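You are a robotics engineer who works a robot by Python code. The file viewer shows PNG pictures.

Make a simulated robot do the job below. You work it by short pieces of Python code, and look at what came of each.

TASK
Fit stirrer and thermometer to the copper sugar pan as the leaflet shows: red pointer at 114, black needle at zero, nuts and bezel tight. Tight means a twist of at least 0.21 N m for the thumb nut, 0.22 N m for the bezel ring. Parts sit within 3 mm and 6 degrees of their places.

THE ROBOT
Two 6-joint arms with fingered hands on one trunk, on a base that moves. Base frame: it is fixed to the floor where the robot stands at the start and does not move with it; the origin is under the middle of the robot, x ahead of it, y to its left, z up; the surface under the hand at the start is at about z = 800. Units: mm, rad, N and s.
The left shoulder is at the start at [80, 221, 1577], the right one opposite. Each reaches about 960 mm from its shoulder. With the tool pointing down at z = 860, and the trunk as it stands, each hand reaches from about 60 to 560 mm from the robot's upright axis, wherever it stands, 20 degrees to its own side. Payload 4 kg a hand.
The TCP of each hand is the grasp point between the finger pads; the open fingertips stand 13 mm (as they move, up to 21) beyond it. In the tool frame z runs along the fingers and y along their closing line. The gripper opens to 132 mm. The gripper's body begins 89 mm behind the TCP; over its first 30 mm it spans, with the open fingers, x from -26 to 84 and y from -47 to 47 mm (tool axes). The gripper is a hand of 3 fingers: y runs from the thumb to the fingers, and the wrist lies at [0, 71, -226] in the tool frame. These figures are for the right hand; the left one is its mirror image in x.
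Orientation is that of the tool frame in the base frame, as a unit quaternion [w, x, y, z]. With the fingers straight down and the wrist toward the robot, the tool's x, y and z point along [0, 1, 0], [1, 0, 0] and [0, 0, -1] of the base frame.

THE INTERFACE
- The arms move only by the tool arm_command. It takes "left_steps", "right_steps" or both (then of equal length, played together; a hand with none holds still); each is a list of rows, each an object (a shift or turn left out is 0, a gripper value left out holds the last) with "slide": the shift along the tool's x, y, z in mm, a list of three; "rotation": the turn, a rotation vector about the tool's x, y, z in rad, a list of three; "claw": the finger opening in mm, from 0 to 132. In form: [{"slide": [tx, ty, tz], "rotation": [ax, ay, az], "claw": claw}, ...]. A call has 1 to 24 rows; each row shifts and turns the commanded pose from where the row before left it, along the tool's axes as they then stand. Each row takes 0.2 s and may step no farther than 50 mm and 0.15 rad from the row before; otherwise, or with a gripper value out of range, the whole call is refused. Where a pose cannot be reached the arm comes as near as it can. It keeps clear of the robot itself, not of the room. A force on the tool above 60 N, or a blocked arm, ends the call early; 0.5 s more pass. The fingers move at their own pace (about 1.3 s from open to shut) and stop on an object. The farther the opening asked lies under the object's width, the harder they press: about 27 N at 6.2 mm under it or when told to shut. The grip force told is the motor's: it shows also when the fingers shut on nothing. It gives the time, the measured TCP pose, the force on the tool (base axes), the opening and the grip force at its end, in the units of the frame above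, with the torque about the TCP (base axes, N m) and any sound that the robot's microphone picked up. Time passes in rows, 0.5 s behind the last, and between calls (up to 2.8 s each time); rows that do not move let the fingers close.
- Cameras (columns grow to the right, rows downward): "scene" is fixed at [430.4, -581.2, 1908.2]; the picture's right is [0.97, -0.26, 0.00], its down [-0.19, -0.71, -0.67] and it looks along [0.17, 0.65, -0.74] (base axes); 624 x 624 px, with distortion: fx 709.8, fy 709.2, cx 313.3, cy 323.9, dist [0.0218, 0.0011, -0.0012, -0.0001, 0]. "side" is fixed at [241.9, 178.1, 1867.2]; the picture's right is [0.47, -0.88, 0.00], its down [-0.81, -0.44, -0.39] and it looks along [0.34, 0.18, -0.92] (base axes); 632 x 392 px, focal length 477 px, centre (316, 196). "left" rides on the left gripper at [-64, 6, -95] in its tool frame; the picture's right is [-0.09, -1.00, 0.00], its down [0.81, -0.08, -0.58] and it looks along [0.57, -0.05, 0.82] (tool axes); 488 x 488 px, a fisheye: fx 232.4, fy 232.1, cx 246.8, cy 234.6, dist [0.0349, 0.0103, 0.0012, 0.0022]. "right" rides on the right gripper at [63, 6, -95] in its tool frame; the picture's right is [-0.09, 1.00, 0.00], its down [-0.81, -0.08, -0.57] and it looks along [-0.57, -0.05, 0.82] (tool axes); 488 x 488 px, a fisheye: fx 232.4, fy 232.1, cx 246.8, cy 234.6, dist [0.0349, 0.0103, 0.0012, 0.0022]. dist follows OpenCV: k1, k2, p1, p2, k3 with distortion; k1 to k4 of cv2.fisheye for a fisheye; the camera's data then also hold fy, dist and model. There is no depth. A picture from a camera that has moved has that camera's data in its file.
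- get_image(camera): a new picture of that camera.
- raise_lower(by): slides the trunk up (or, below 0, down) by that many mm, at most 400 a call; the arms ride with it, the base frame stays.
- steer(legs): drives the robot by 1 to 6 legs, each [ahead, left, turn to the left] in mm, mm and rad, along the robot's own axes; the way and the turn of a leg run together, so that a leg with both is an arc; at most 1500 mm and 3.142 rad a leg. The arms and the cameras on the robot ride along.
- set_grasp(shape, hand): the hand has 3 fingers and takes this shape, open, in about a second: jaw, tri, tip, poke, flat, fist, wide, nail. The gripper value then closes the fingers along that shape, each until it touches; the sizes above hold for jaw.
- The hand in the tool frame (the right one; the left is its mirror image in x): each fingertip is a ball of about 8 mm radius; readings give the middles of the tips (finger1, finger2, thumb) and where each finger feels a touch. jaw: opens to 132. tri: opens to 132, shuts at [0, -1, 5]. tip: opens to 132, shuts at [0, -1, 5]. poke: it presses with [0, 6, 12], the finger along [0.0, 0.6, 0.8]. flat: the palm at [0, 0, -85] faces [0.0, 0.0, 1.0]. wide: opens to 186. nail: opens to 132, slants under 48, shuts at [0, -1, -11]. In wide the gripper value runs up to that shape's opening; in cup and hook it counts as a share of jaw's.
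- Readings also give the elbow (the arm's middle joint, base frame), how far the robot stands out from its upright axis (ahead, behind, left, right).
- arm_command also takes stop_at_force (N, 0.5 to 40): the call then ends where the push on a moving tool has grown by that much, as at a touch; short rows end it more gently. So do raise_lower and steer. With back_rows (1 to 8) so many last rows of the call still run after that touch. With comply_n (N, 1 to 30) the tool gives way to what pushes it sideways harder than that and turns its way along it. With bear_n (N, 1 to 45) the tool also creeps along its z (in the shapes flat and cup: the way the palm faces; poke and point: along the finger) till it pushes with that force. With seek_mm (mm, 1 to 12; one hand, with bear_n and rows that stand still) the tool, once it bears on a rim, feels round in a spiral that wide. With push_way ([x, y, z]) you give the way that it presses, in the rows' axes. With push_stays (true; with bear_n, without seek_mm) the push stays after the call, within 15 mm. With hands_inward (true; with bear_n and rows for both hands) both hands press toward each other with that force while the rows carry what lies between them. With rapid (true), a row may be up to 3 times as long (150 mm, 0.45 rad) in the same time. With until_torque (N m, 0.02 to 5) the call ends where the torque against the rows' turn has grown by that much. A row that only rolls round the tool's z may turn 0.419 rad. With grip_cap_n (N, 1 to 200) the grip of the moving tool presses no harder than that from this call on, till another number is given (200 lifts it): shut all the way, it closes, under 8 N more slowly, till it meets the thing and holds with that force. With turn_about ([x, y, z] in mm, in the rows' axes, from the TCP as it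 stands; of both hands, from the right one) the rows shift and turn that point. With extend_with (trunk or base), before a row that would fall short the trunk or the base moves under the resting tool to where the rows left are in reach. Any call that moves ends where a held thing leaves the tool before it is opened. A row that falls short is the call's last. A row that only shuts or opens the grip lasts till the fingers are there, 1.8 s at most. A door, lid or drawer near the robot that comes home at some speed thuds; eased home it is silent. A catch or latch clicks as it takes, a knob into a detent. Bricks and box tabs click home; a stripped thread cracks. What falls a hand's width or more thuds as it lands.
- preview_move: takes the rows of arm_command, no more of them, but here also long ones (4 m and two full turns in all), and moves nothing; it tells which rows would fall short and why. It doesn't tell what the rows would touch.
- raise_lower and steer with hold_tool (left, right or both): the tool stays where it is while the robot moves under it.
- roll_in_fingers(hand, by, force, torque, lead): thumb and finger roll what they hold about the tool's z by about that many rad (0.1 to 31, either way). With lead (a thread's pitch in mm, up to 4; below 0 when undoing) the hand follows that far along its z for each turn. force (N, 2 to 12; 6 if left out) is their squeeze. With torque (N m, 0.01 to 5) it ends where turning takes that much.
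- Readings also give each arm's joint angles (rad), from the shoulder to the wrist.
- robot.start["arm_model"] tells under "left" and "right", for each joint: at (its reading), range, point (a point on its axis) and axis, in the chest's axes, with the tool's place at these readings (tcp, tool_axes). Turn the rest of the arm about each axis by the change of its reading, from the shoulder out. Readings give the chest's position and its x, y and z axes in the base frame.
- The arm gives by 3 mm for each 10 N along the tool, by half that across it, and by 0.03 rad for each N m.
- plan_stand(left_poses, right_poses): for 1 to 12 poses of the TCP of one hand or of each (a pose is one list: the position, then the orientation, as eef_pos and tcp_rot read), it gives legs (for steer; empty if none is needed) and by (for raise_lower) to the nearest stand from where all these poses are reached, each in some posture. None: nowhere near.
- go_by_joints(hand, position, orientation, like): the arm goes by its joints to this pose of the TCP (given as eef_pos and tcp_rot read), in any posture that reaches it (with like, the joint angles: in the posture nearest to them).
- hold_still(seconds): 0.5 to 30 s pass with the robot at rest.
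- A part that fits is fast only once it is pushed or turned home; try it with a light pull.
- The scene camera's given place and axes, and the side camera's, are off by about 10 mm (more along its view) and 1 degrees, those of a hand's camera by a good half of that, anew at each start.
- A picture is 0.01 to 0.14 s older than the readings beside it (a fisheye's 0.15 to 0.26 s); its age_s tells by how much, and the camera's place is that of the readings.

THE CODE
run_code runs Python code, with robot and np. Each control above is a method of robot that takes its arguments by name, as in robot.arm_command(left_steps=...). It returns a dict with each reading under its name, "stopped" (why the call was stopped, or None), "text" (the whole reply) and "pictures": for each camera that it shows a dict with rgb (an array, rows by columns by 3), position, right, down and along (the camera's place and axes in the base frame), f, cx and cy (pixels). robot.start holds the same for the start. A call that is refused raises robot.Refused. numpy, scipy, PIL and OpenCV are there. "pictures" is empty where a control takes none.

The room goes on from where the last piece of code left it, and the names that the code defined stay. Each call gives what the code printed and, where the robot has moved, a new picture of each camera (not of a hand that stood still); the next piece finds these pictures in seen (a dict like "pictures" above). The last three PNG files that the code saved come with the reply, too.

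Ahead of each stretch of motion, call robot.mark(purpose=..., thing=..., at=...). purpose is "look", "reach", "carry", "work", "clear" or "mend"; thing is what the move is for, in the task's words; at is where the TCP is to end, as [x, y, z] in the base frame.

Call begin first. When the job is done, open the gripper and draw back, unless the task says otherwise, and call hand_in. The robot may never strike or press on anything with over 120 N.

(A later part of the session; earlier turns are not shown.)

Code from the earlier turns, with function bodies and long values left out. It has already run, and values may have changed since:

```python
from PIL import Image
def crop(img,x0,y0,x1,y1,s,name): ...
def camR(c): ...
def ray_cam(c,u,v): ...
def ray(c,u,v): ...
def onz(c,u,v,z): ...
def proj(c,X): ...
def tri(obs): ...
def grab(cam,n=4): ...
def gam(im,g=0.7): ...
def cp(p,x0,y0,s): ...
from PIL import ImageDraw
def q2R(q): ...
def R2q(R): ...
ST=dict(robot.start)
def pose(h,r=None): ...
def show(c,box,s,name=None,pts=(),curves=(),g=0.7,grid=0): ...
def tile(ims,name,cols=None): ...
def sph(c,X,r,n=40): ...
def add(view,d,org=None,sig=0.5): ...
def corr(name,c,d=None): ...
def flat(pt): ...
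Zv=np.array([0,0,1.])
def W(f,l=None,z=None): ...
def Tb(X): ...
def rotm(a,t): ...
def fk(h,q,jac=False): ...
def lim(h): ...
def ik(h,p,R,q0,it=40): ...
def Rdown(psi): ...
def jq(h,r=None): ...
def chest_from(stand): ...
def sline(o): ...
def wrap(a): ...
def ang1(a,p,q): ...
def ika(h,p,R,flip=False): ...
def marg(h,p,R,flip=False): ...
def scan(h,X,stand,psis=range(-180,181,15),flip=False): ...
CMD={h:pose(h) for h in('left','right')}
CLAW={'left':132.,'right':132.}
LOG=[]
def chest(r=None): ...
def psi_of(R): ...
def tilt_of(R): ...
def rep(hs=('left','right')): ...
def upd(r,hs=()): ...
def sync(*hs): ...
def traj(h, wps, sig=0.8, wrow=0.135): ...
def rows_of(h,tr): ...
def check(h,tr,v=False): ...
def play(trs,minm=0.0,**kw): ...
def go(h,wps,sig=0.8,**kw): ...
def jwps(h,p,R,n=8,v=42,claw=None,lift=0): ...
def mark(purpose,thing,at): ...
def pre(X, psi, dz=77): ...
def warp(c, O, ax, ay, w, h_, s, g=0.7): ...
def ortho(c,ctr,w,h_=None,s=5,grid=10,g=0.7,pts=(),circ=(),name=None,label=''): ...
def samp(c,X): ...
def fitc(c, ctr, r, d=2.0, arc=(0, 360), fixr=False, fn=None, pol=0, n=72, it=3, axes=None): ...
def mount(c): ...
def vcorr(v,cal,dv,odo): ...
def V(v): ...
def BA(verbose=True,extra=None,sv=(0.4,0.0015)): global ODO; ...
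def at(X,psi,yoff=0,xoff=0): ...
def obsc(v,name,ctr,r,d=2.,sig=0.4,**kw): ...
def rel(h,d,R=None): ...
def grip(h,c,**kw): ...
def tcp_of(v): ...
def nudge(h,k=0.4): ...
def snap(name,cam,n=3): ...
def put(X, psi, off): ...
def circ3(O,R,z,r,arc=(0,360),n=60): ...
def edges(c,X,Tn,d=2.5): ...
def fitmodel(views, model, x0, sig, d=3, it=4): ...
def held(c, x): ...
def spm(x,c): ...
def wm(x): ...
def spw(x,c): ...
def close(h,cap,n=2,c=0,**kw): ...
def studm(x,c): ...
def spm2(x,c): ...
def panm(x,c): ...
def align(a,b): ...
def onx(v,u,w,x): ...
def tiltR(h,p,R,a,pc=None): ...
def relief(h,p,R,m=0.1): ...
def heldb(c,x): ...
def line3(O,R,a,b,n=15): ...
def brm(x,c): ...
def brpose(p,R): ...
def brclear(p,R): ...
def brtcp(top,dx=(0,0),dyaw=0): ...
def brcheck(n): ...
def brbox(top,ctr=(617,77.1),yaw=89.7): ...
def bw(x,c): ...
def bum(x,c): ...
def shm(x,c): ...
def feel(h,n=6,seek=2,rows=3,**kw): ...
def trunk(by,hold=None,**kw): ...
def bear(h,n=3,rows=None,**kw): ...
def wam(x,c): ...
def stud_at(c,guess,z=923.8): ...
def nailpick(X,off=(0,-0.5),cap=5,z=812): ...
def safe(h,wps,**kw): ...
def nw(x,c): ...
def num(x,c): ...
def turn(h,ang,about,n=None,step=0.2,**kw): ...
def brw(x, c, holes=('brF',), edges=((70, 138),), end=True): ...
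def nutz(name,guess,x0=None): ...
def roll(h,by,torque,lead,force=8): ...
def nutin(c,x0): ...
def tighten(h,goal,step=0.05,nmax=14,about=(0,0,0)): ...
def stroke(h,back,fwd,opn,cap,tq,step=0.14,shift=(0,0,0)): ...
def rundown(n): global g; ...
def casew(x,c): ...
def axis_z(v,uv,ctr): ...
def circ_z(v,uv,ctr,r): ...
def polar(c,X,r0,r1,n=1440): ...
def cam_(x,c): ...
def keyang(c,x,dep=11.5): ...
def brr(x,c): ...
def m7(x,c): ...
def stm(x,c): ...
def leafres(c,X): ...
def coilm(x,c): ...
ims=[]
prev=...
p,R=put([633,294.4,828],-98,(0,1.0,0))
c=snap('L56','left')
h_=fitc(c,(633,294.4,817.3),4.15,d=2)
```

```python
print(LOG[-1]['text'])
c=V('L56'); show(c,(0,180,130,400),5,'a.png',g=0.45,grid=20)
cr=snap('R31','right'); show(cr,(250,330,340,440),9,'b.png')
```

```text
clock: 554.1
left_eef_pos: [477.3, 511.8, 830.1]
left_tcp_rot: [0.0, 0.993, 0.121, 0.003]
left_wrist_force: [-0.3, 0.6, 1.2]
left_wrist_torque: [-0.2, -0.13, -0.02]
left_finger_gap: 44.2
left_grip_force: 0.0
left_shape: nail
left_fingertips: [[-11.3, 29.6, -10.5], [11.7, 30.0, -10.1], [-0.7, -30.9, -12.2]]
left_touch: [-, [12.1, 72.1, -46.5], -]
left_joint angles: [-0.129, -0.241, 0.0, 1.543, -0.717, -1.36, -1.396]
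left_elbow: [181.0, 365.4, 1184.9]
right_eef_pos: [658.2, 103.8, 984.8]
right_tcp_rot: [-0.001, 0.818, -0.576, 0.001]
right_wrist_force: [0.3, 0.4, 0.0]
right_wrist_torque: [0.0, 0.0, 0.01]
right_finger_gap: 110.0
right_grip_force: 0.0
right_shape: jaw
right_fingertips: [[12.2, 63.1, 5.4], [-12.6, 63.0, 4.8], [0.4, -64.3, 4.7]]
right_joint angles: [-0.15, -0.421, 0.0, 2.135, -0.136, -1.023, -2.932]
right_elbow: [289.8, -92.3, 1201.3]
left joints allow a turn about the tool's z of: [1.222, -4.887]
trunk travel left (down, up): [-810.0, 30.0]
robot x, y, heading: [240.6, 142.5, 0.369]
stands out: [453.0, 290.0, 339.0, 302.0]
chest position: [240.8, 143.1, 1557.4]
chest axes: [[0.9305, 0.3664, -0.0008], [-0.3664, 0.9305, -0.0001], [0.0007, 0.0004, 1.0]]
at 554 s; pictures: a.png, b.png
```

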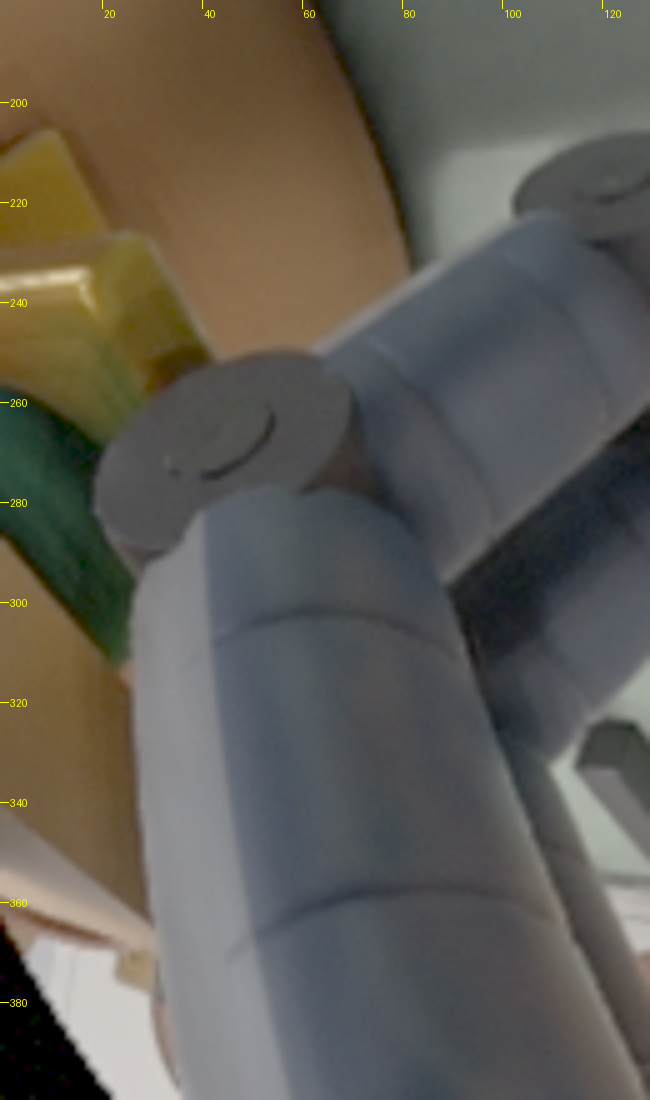

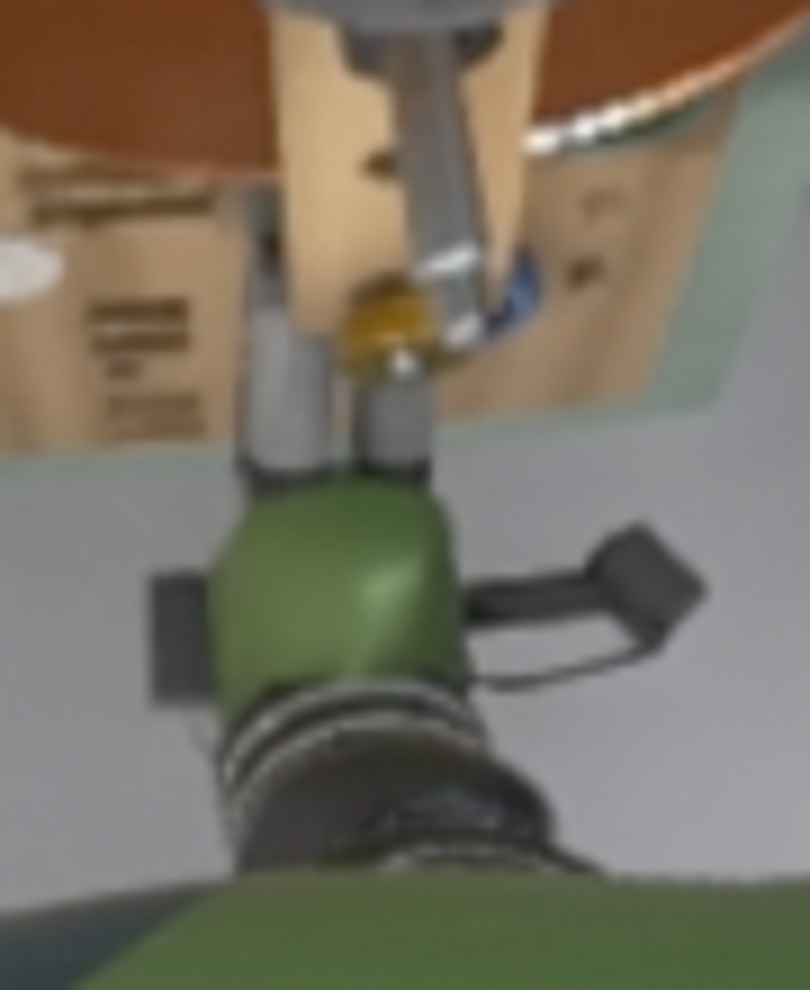

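```python
R=Rdown(-96)
r=go('left',[(W(632.5,302,828),R,3),(W(632.3,302,820),R,4),(W(631.7,297.6,815.5),R,3),(W(631.7,297.6,812),R,3)],sig=0.4)
print(r.get('left_touch'))
if not r['stopped'] and abs(Tb(r['left_wrist_torque'])[0])<0.1 and not r.get('left_touch'):
    bear('left',3,[{},{},{},{},{'claw':0},{},{},{}],grip_cap_n=5); CLAW['left']=0
c=snap('L57','left'); show(c,(120,120,380,330),4,'a.png',g=0.55)
```

```text
left T [633.3 297.9 814.1] psi -96.1 tilt 0.3 d_cmd [1.6 0.3 2.1] 0.3 deg F [ 0.5 -0.4  0. ] Tq [-0.02 -0.01 -0.01] gap 44.2 grip 0.2
None
left T [632.1 297.7 810.9] psi -96.1 tilt 0.3 d_cmd [0.4 0.1 0. ] 0.3 deg F [-0.7 -1.   4.4] Tq [-0.01 -0.01 -0.01] gap 30.6 grip 4.8
[[-12.5, 22.5, -10.9], [11.9, 22.5, -11.2], [-0.5, -22.9, -13.3]] [[-6.6, 18.4, -4.4], [7.9, 18.0, -5.7], [-0.7, -19.0, -6.9]] [-0.01, 0.01, 1.15]
at 559 s; pictures: scene, left, side, a.png
```

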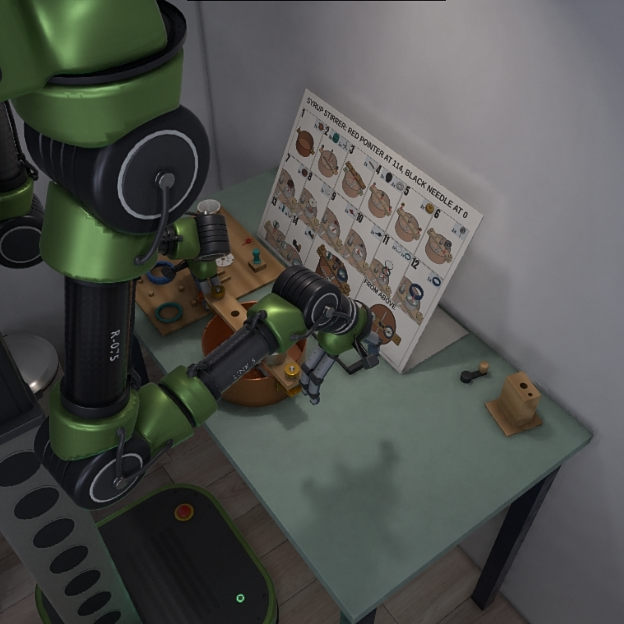

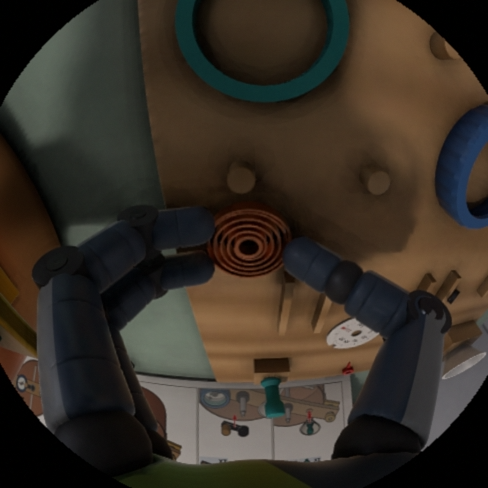

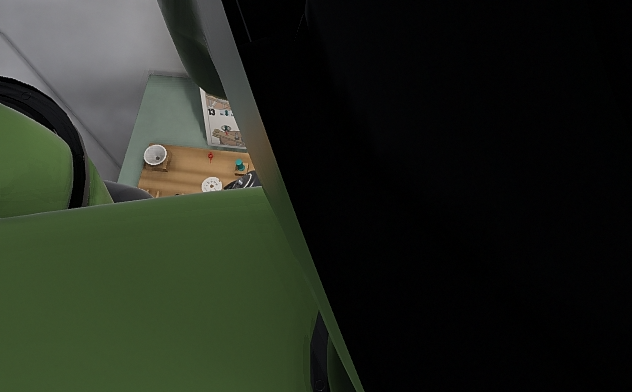

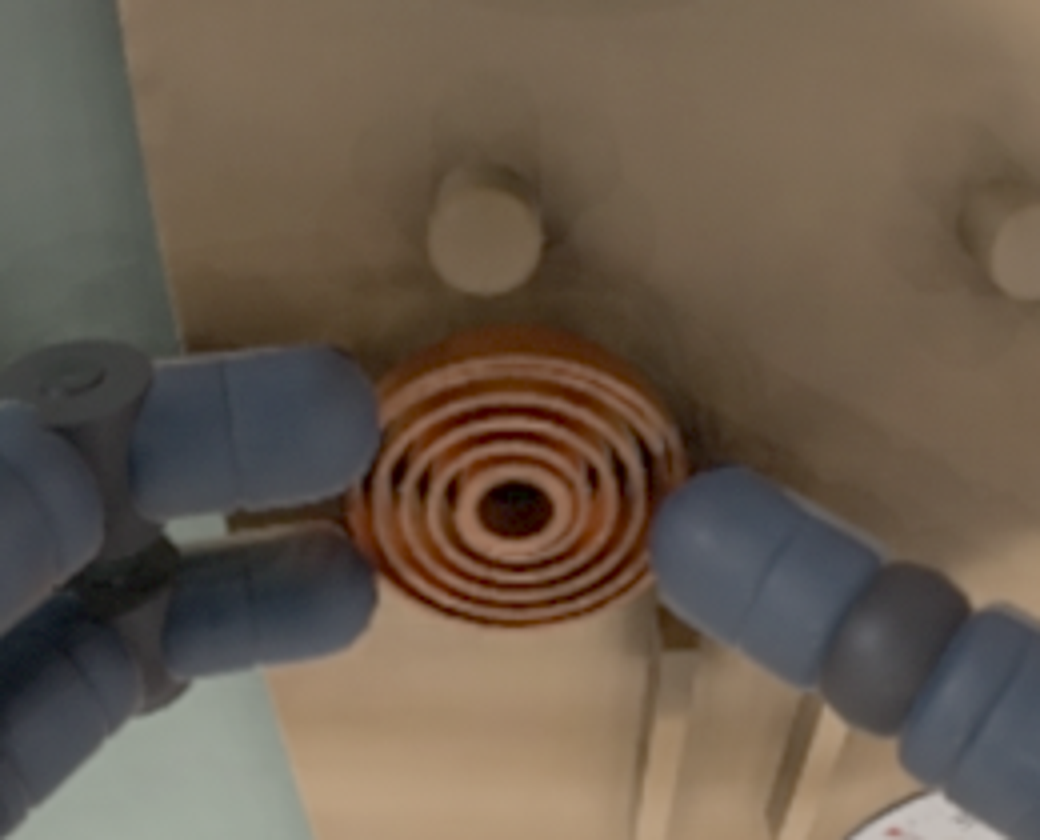

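```python
pc,Rc=chest()
def mg(h,X,psi): 
    R=Rdown(psi) if np.isscalar(psi) else psi; return marg(h,(W(X)-pc)@Rc,Rc.T@R)
for h in('left','right'):
    for X in((636,283,823),(636,300,900),(617,14,935),(617,140,1010)):
        print(h,X,' '.join('%d:%.2f'%(p,mg(h,X,p)[0]) for p in range(-180,181,20)))
for nm,X in(('dial',(725,380,810)),('ptr',(806,398,810)),('ndl',(690,448,815)),('gask',(545,303,815)),('glass',(613,496,810)),('bez',(589,416,825)),('fun',(777,519,845)),('plug',(776,313,855))):
    for h in('left','right'): print(h[0],nm,' '.join('%d:%.2f'%(p,mg(h,X,p)[0]) for p in range(-180,181,20) if mg(h,X,p)[0]>0))
```

```text
left (636, 283, 823) -180:0.07 -160:0.46 -140:0.82 -120:0.87 -100:0.66 -80:0.45 -60:0.28 -40:0.15 -20:0.07 0:0.03 20:0.04 40:0.10 60:0.21 80:0.36 100:0.55 120:0.78 140:0.84 160:0.76 180:0.07
left (636, 300, 900) -180:0.13 -160:0.24 -140:0.70 -120:0.73 -100:0.53 -80:0.31 -60:0.12 -40:-0.04 -20:-0.15 0:-0.21 20:-0.20 40:-0.14 60:-0.02 80:0.14 100:0.34 120:0.57 140:0.73 160:0.69 180:0.13
left (617, 14, 935) -180:0.76 -160:0.58 -140:0.35 -120:0.14 -100:-0.03 -80:-0.17 -60:-0.26 -40:-0.28 -20:-0.24 0:-0.14 20:0.01 40:0.20 60:0.42 80:0.65 100:0.75 120:0.31 140:-0.06 160:0.46 180:0.76
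left (617, 140, 1010) -180:0.36 -160:0.40 -140:0.38 -120:0.14 -100:-0.07 -80:-0.26 -60:-0.41 -40:-0.51 -20:-0.53 0:-0.47 20:-0.35 40:-0.18 60:0.02 80:0.24 100:0.42 120:0.38 140:0.25 160:-0.03 180:0.36
right (636, 283, 823) -180:-1.00 -160:0.13 -140:0.22 -120:-0.07 -100:0.21 -80:0.12 -60:-1.00 -40:-1.00 -20:-1.00 0:-1.00 20:-1.00 40:-1.00 60:-1.00 80:-1.00 100:-1.00 120:-1.00 140:-1.00 160:-1.00 180:-1.00
right (636, 300, 900) -180:0.39 -160:0.55 -140:0.41 -120:-0.12 -100:0.45 -80:0.54 -60:0.38 -40:0.20 -20:0.00 0:-1.00 20:-1.00 40:-1.00 60:-1.00 80:-1.00 100:-1.00 120:-1.00 140:0.01 160:0.21 180:0.39
right (617, 14, 935) -180:0.68 -160:0.31 -140:-0.04 -120:0.48 -100:0.69 -80:0.56 -60:0.33 -40:0.12 -20:-0.06 0:-0.20 20:-0.28 40:-0.30 60:-0.26 80:-0.15 100:0.00 120:0.19 140:0.41 160:0.64 180:0.68
right (617, 140, 1010) -180:0.56 -160:0.50 -140:0.09 -120:0.07 -100:0.48 -80:0.56 -60:0.36 -40:0.15 -20:-0.05 0:-0.23 20:-0.36 40:-0.44 60:-0.44 80:-0.37 100:-0.23 120:-0.06 140:0.14 160:0.35 180:0.56
l dial -180:0.51 -140:0.62 -120:0.98 -100:0.86 -80:0.68 -60:0.50 -40:0.36 -20:0.26 0:0.21 20:0.20 40:0.22 60:0.28 80:0.38 100:0.53 120:0.71 140:0.89 160:1.00 180:0.51
r dial 
l ptr -180:0.49 -140:0.59 -120:0.49 -100:0.36 -80:0.20 -60:0.03 100:0.08 120:0.24 140:0.40 160:0.53 180:0.49
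r ptr 
l ndl -180:0.81 -160:0.21 -140:0.25 -120:0.83 -100:1.00 -80:0.78 -60:0.57 -40:0.41 -20:0.28 0:0.20 20:0.17 40:0.17 60:0.21 80:0.29 100:0.41 120:0.58 140:0.79 160:1.01 180:0.81
r ndl 
l gask -180:0.55 -160:0.26 -140:0.61 -120:0.66 -100:0.71 -80:0.53 -60:0.35 -40:0.21 -20:0.12 0:0.07 20:0.06 40:0.10 60:0.18 80:0.30 100:0.47 120:0.67 140:0.67 160:0.62 180:0.55
r gask -180:0.02 -160:0.17 -140:0.28 -120:0.19 -100:0.34 -80:0.27 -60:0.15 180:0.02
l glass -180:0.96 -160:0.66 -120:0.50 -100:1.01 -80:0.93 -60:0.70 -40:0.50 -20:0.34 0:0.22 20:0.15 40:0.12 60:0.14 80:0.20 100:0.31 120:0.45 140:0.64 160:0.86 180:0.96
r glass 
l bez -180:0.81 -160:0.41 -140:0.12 -120:0.78 -100:0.84 -80:0.76 -60:0.54 -40:0.35 -20:0.20 0:0.09 20:0.03 40:0.02 60:0.06 80:0.15 100:0.28 120:0.46 140:0.67 160:0.87 180:0.81
r bez 
l fun -180:0.67 -160:0.25 -140:0.14 -120:0.68 -100:0.57 -80:0.41 -60:0.24 -40:0.07 100:0.04 120:0.21 140:0.39 160:0.55 180:0.67
r fun 
l plug -180:0.10 -160:0.26 -140:0.78 -120:0.91 -100:0.69 -80:0.48 -60:0.32 -40:0.19 -20:0.11 0:0.08 20:0.08 40:0.13 60:0.22 80:0.36 100:0.53 120:0.74 140:0.97 160:0.66 180:0.10
r plug
at 559 s; pictures: none, as the robot has not moved
```

```python
mark('mend','coil',W(636.5,282,810))
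grip('left',40)
go('left',[(W(632,300,816),None,4),(W(632.5,304,822),None,5),(W(633,306,842),None,9)],sig=0.4)
def Rtl(psi,t): return Rdown(psi)@rotm(np.array([1.,0,0]),np.radians(t))   # t<0: thumb side lower
print('thumb lower check',(Rtl(110,-4.5)@np.array([0,-24,0]))[2])
wps=[]
for ps,X in((-75,(660,340,850)),(-40,(685,365,848)),(0,(695,372,846)),(40,(688,362,846)),(80,(660,335,848))):
    p=W(X); wps.append((p,relief('left',p,Rdown(ps),0.1),30,47)); print(ps,tilt_of(wps[-1][1]))
Rg=Rtl(110,-4.5); p,_=put([631.5,296,838],Rg,(0,1.0,-11))
wps+=[(p+Zv*14+W(4,8,0),Rg,25,47),(p,Rg,8,47)]
tr=traj('left',wps,wrow=0.145); print(len(tr),check('left',tr))
for i in(0,): print(robot.preview_move(left_steps=rows_of('left',tr)[:24])['text'][:300])
```

```text
left T [630.6 296.9 808.4] psi -96.1 tilt 0.3 d_cmd [-1.1 -0.7 -2.5] 0.3 deg F [0.1 0.4 0. ] Tq [-0.03  0.    0.  ] gap 39.5 grip 0.0
[[-11.6, 27.4, -11.4], [10.9, 27.8, -11.2], [0.6, -26.9, -13.2]]
left T [632.7 305.2 838.7] psi -96.0 tilt 0.3 d_cmd [-0.3 -0.8 -3.3] 0.3 deg F [-0.2 -0.3  0.1] Tq [ 0.01 -0.    0.01] gap 39.6 grip 0.1
thumb lower check -1.8830182974682788
-75 0.0
-40 0.0
0 7.999999999999981
40 7.000000000000024
80 0.0
30 0.07655442656984923
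every row is in reach
left fingertips at the last pose, as now bent (base frame): [[485.0, 577.0, 855.0], [463.0, 568.0, 855.0], [494.0, 519.0, 855.0]]
at 562 s; pictures: scene, left, side
```

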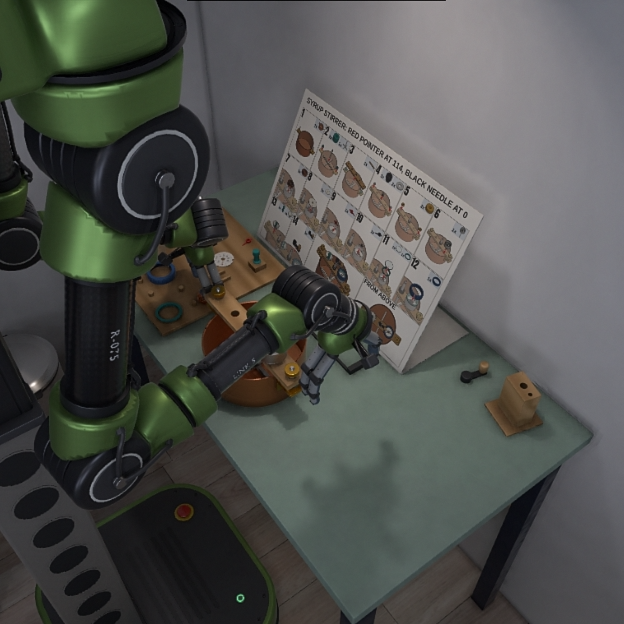

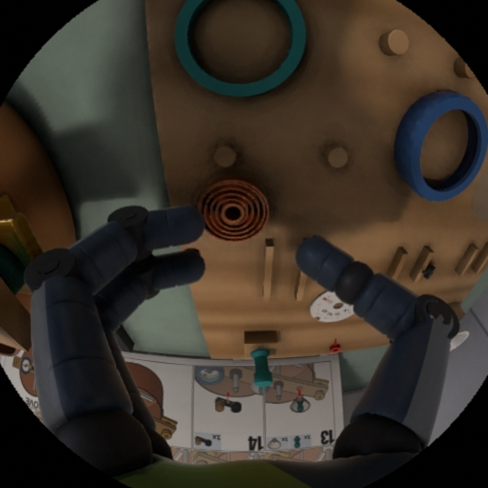

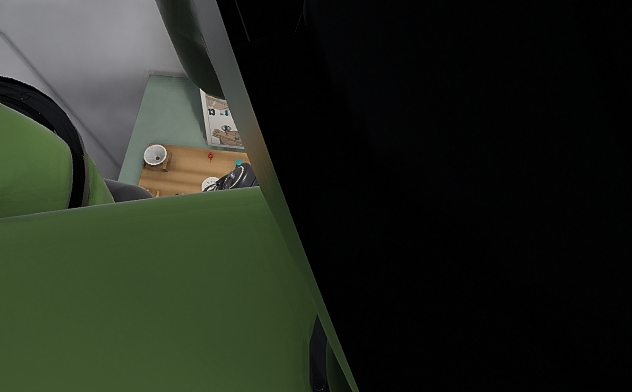

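```python
CMD['left']=(CMD['left'][0]+W(-0.8,-1.0,-4.0),CMD['left'][1])
tr=traj('left',wps,wrow=0.145); r=play({'left':tr}); print(r.get('left_touch'),ST['left_fingertips'])
c=snap('L58','left'); show(c,(0,0,488,488),2,'b.png',g=0.6)
ortho(c,(635,290,817.3),130,s=7,name='a.png',g=0.5)
```

```text
left T [632.1 296.8 829.1] psi 109.8 tilt 4.7 d_cmd [0.6 0.9 2.1] 0.4 deg F [ 0.3  0.3 -0.5] Tq [ 0.01  0.02 -0.03] gap 47.1 grip 0.1
None [[-12.7, 31.9, -10.2], [12.4, 31.7, -9.7], [-0.1, -32.9, -11.6]]
at 569 s; pictures: scene, left, side, b.png, a.png
```

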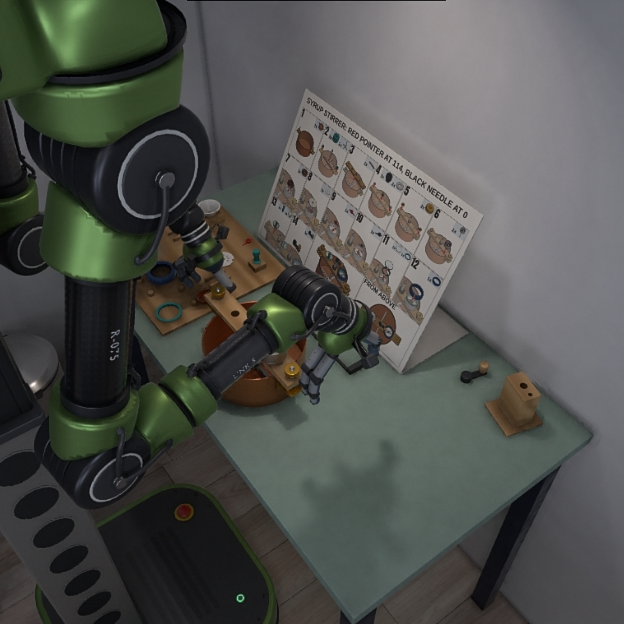

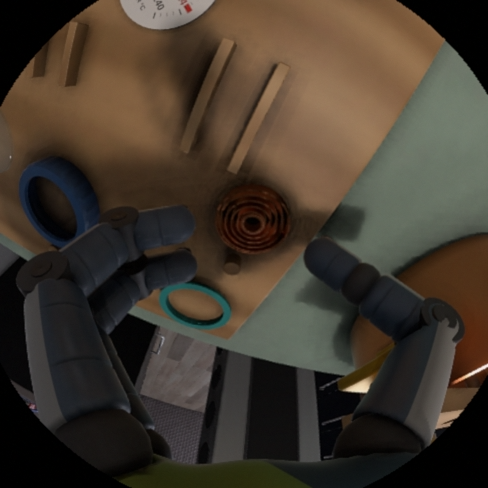

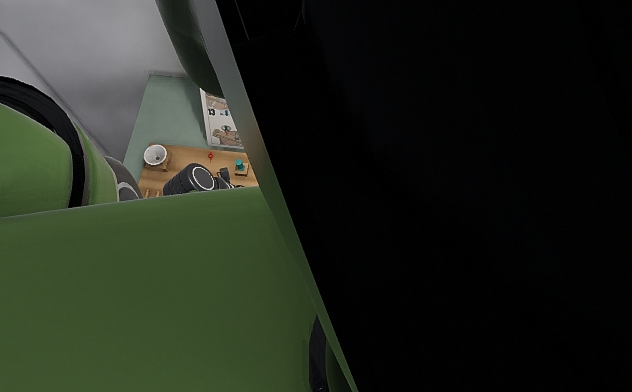

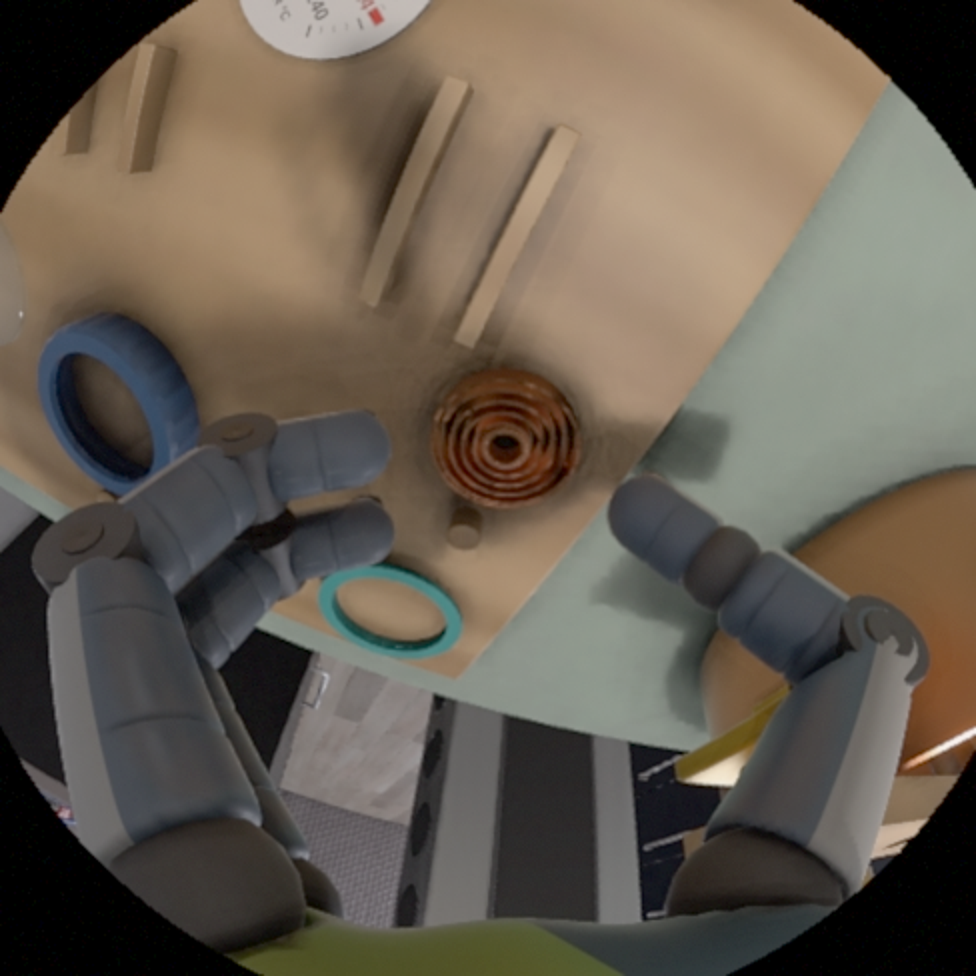

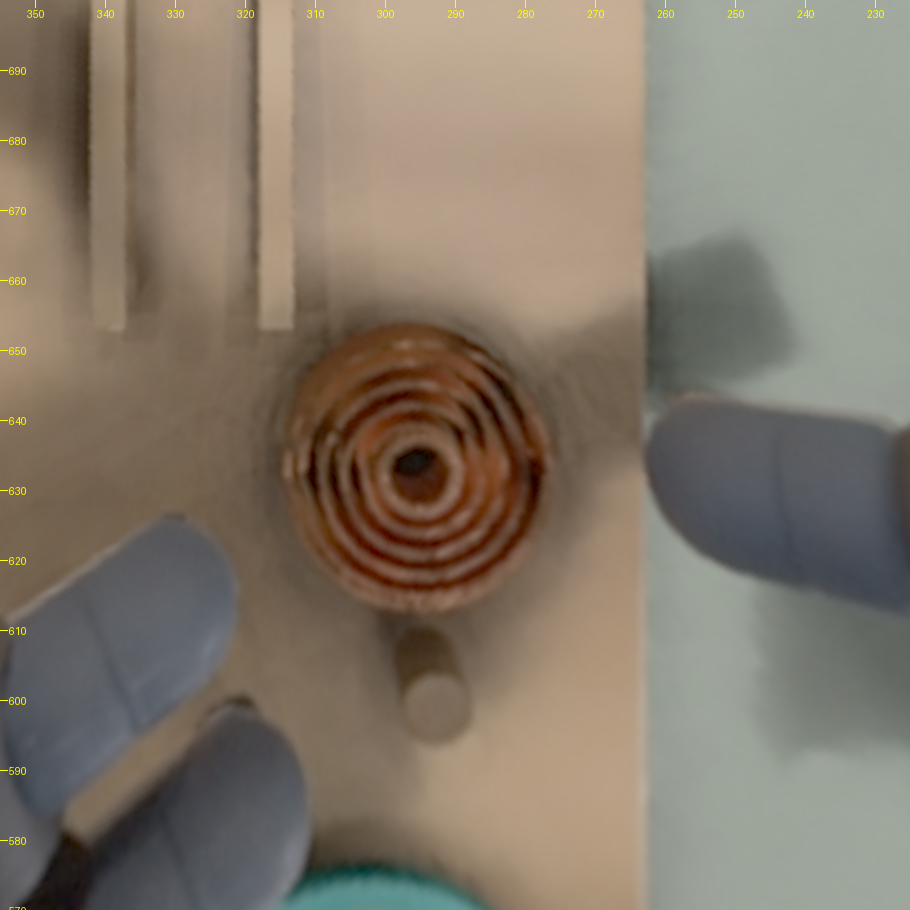

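```python
yv=Rdown(110)[:,1]; C0_=W(631.5,295,0)
def at(s,z,t): return C0_-s*yv+Zv*z,Rtl(110,-t)
r=go('left',[(*at(3,817,0.5),5),(*at(3.5,810.3,0),3),(*at(14,810.3,0),3)],sig=0.4); print(r.get('left_touch'),ST['left_fingertips'])
c=snap('L59','left'); ortho(c,(635,280,817.3),130,s=7,name='a.png',g=0.5)
p,R=CMD['left']; print([Tb(p+R@t).round(1) for t in np.array(ST['left_fingertips'])])
```

```text
left T [637.  282.3 812.4] psi 110.1 tilt 0.5 d_cmd [0.8 0.5 2.1] 0.5 deg F [-0.4 -0.  -0.3] Tq [-0.01  0.01 -0.02] gap 47.1 grip 0.0
None [[-12.7, 31.9, -10.2], [12.4, 31.7, -9.7], [-0.1, -32.9, -11.6]]
[array([637.3, 316.2, 820.5]), array([613.8, 307.4, 820. ]), array([647.6, 251. , 821.9])]
at 571 s; pictures: scene, left, side, a.png
```

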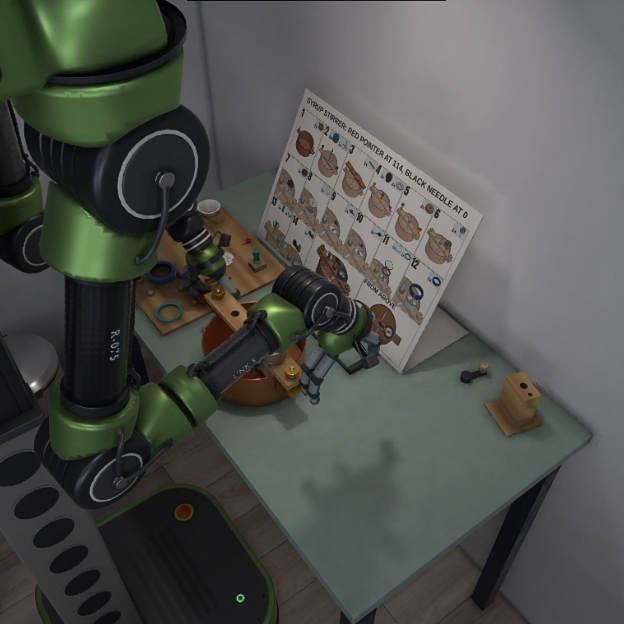

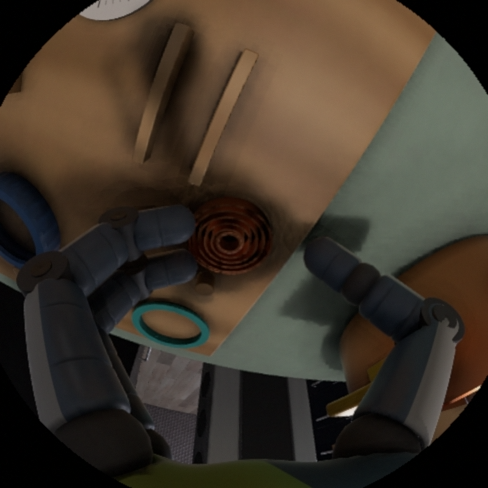

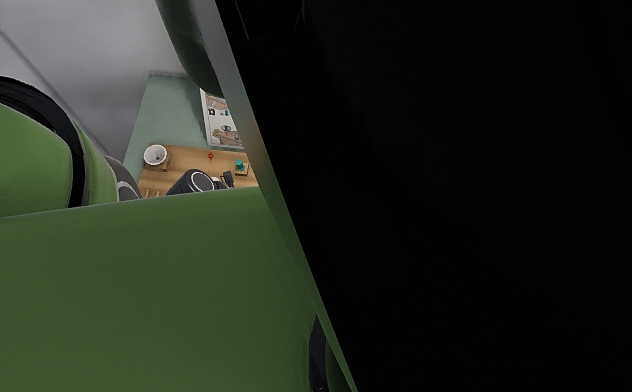

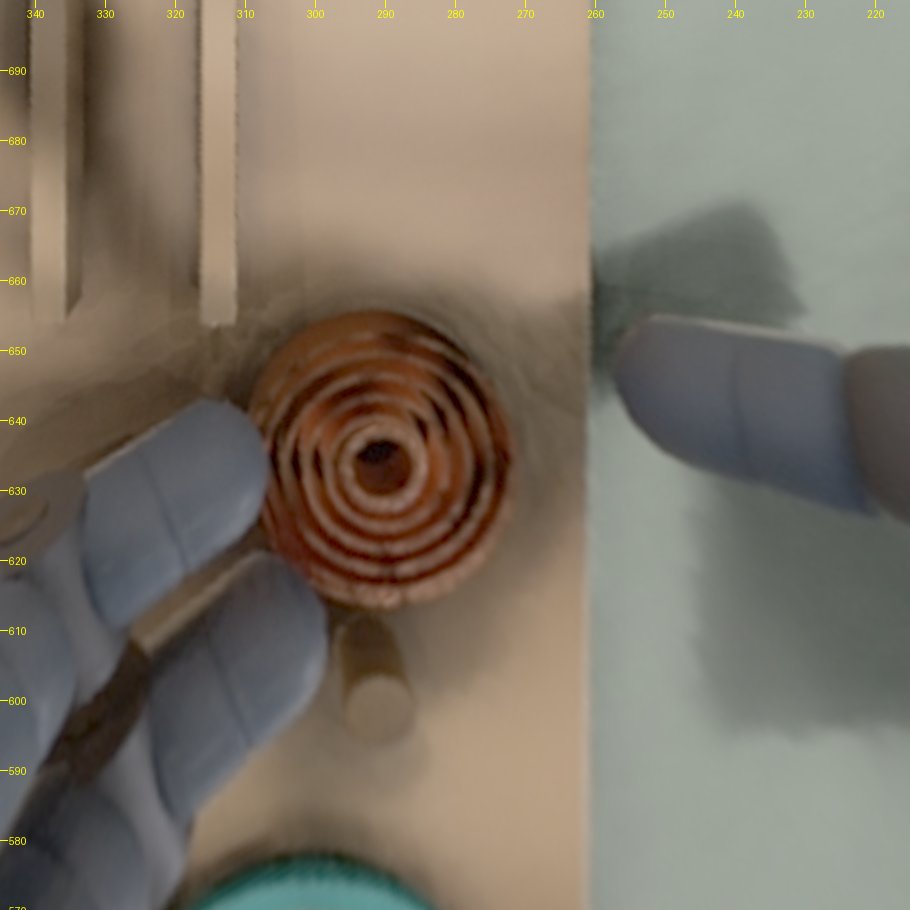

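```python
r=go('left',[(*at(17,808.5,2),2),(*at(21,803.8,5),2)],sig=0.4,stop_at_force=2.5); print(r.get('left_touch'),ST['left_fingertips'])
if not r['stopped'] and not r.get('left_touch'): close('left',7,n=3)
c=snap('L60','left'); show(c,(120,140,380,350),4,'a.png',g=0.55)
```

```text
left T [637.7 276.2 805.7] psi 110.3 tilt 5.1 d_cmd [-1.   1.   1.9] 0.3 deg F [ 0.3 -0.8 -0.1] Tq [ 0.03 -0.   -0.03] gap 47.4 grip 0.1
None [[-12.7, 31.9, -10.2], [12.4, 31.7, -9.7], [-0.1, -32.9, -11.6]]
left T [637.8 276.4 805.9] psi 110.3 tilt 5.1 d_cmd [-0.9  1.1  2.1] 0.3 deg F [0.9 0.2 0.2] Tq [ 0.01 -0.   -0.02] gap 32.1 grip 6.7
[[-12.1, 23.9, -11.2], [12.4, 23.9, -11.1], [-0.4, -23.8, -13.4]] [[-7.5, 17.9, -9.9], [9.2, 19.3, -9.8], [0.0, -17.4, -11.3]]
at 574 s; pictures: scene, left, side, a.png
```

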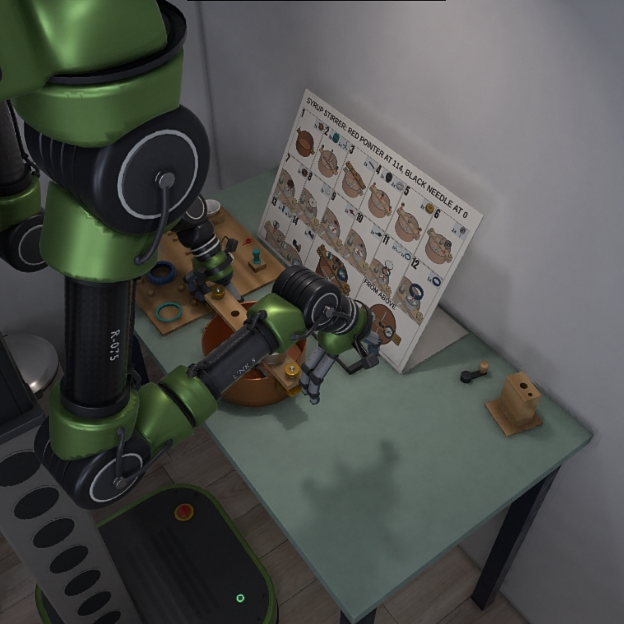

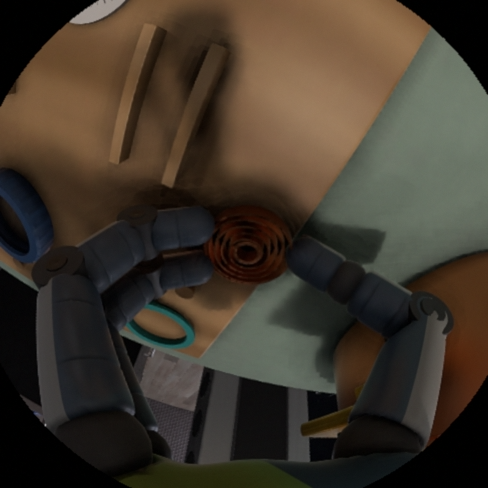

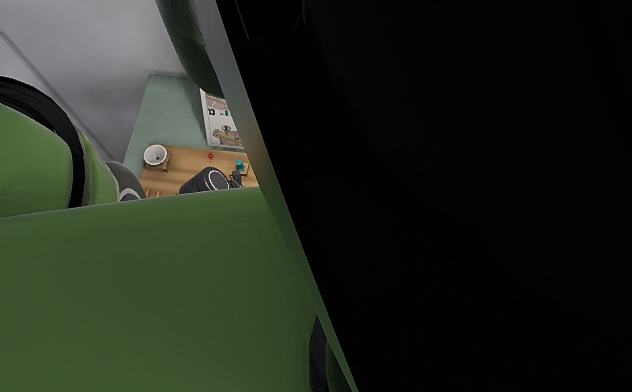

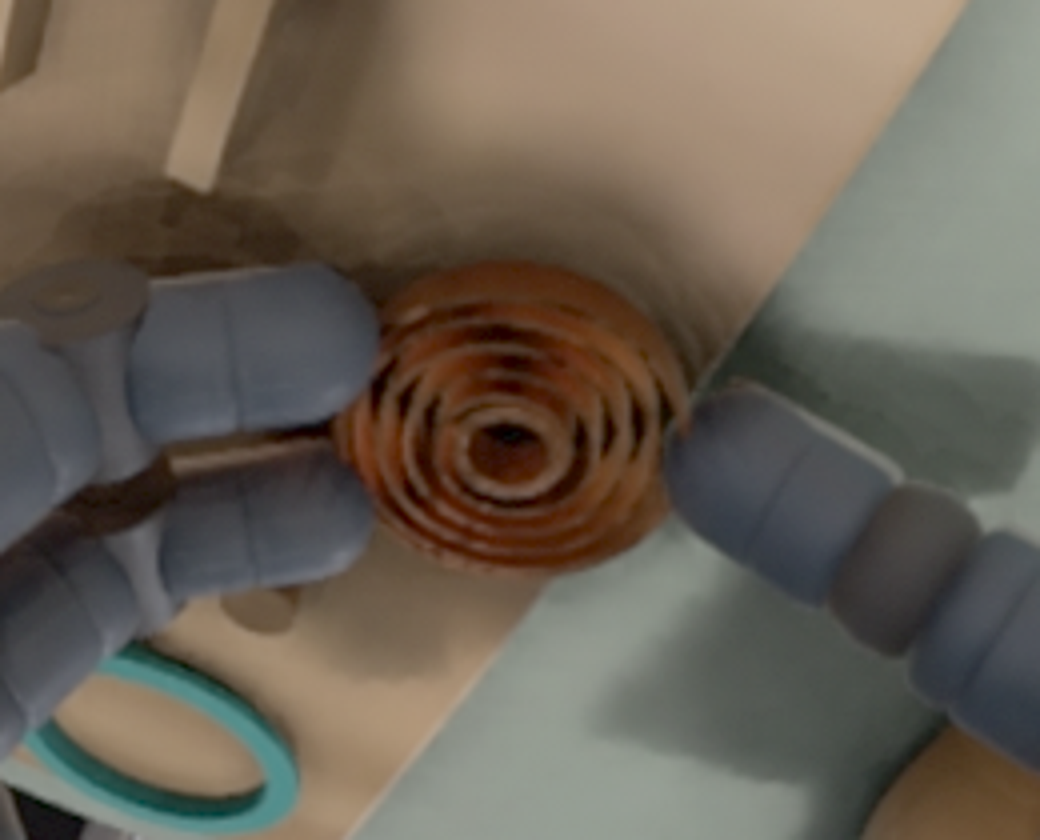

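```python
mark('carry','coil',W(617,14,928))
r=go('left',[(*rel('left',(0,0,10)),5),(*rel('left',(8,3,45)),12)],sig=0.5); print(ST['left_fingertips'],r.get('left_touch'))
c=snap('L61','left'); tile([show(V('L60'),(190,190,310,300),7,g=0.5),show(c,(190,190,310,300),7,g=0.5)],'a.png')
```

```text
left T [646.8 279.  850.1] psi 110.3 tilt 5.1 d_cmd [0.1 0.7 1.3] 0.3 deg F [-0.3 -0.7 -0.6] Tq [0.   0.01 0.01] gap 31.1 grip 6.9
[[-11.9, 23.4, -11.2], [12.4, 23.9, -11.1], [0.1, -22.9, -13.5]] [[-6.9, 19.0, -2.9], [7.4, 19.2, -2.5], [0.4, -16.5, -10.9]]
at 576 s; pictures: scene, left, side, a.png
```

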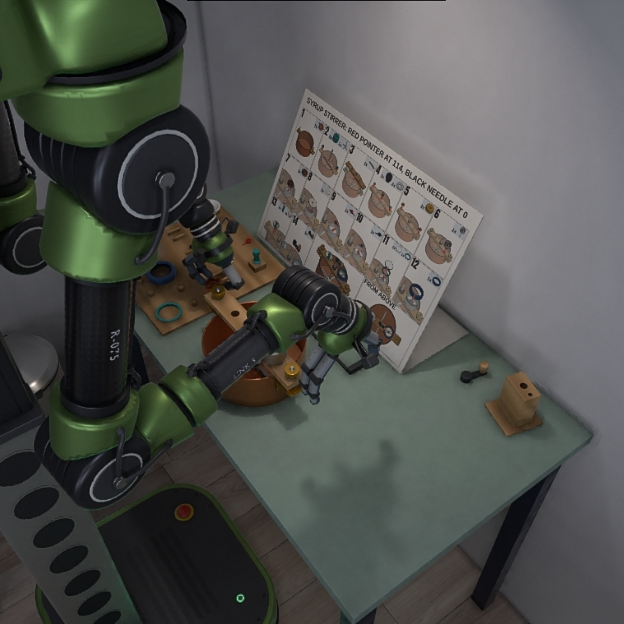

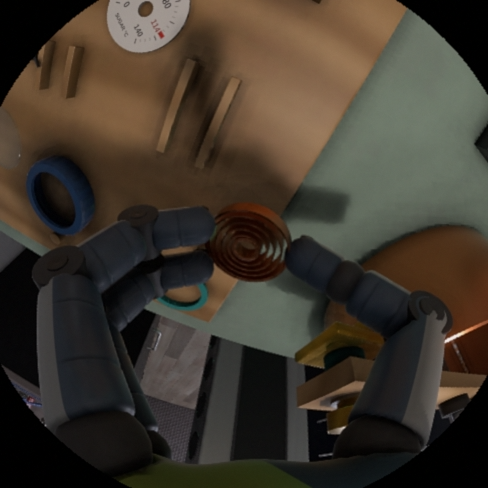

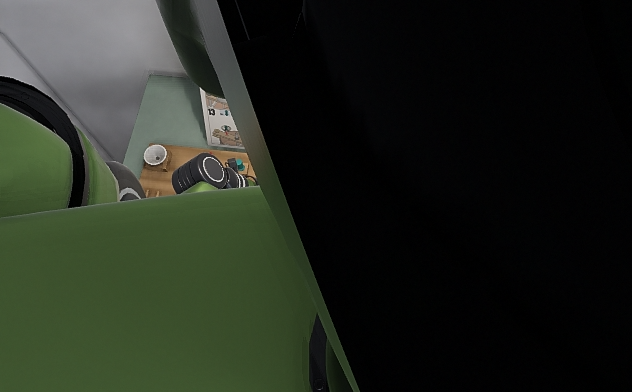

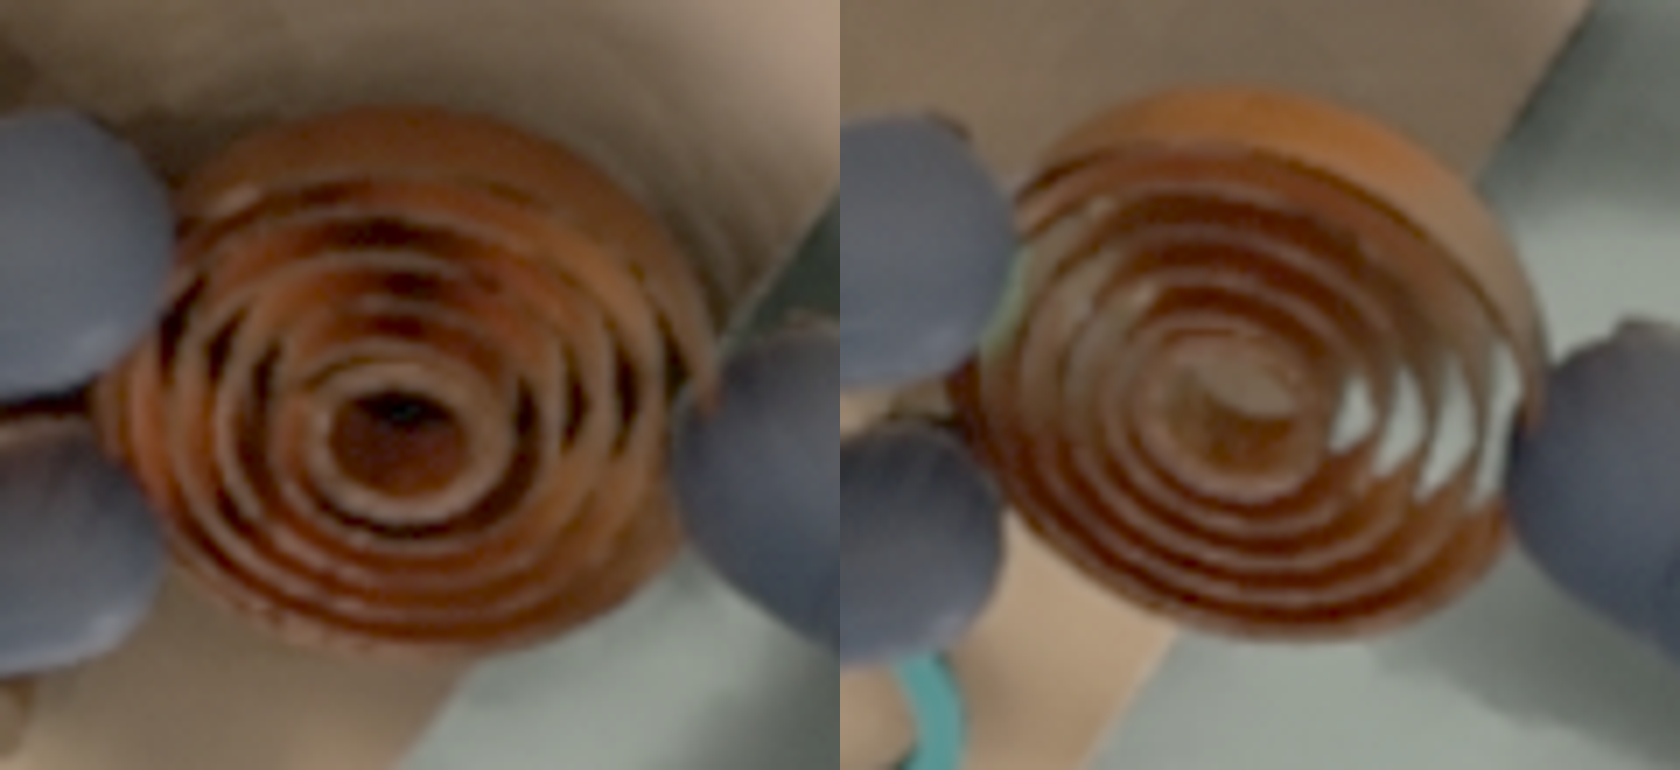

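```python
def coilm(x,c):
    O,R=held(c,x); return [circ3(O,R,0,x[6],(-55,55),n=72),circ3(O,R,0,x[6],(140,235),n=72),circ3(O,R,x[5],x[6],(140,240),n=72)]
c2=snap('L62','left'); ims=[]
for v,g in(('L60',[0,1,-11,5,0,7.7,19.4]),('L61',[0,1,-9,14,0,7.7,19.4]),('L62',[0,1,-9,14,0,7.7,19.4])):
    c=V(v); xc,sd,cv=fitmodel([c],coilm,g,[1.5,1.5,2,5,3,.7,.15],d=3,it=5); print(v,xc,sd); O,R=held(c,xc)
    ims.append(show(c,(195,195,305,295),5.5,curves=cv[0]+[proj(c,circ3(O,R,0,4.15,n=24)[0])],g=0.5))
tile(ims,'a.png')
```

```text
L60 [  1.35   0.87 -10.84  12.3   -2.04   7.47  19.36] [0.55 0.1  0.71 0.47 0.63 0.25 0.14]
L61 [  0.58   1.64 -10.2   16.06  -0.3    7.2   19.42] [0.52 0.09 0.68 0.46 0.57 0.23 0.14]
L62 [  0.63   1.63 -10.16  16.01  -0.3    7.23  19.42] [0.53 0.09 0.69 0.46 0.58 0.23 0.14]
at 576 s; pictures: a.png
```

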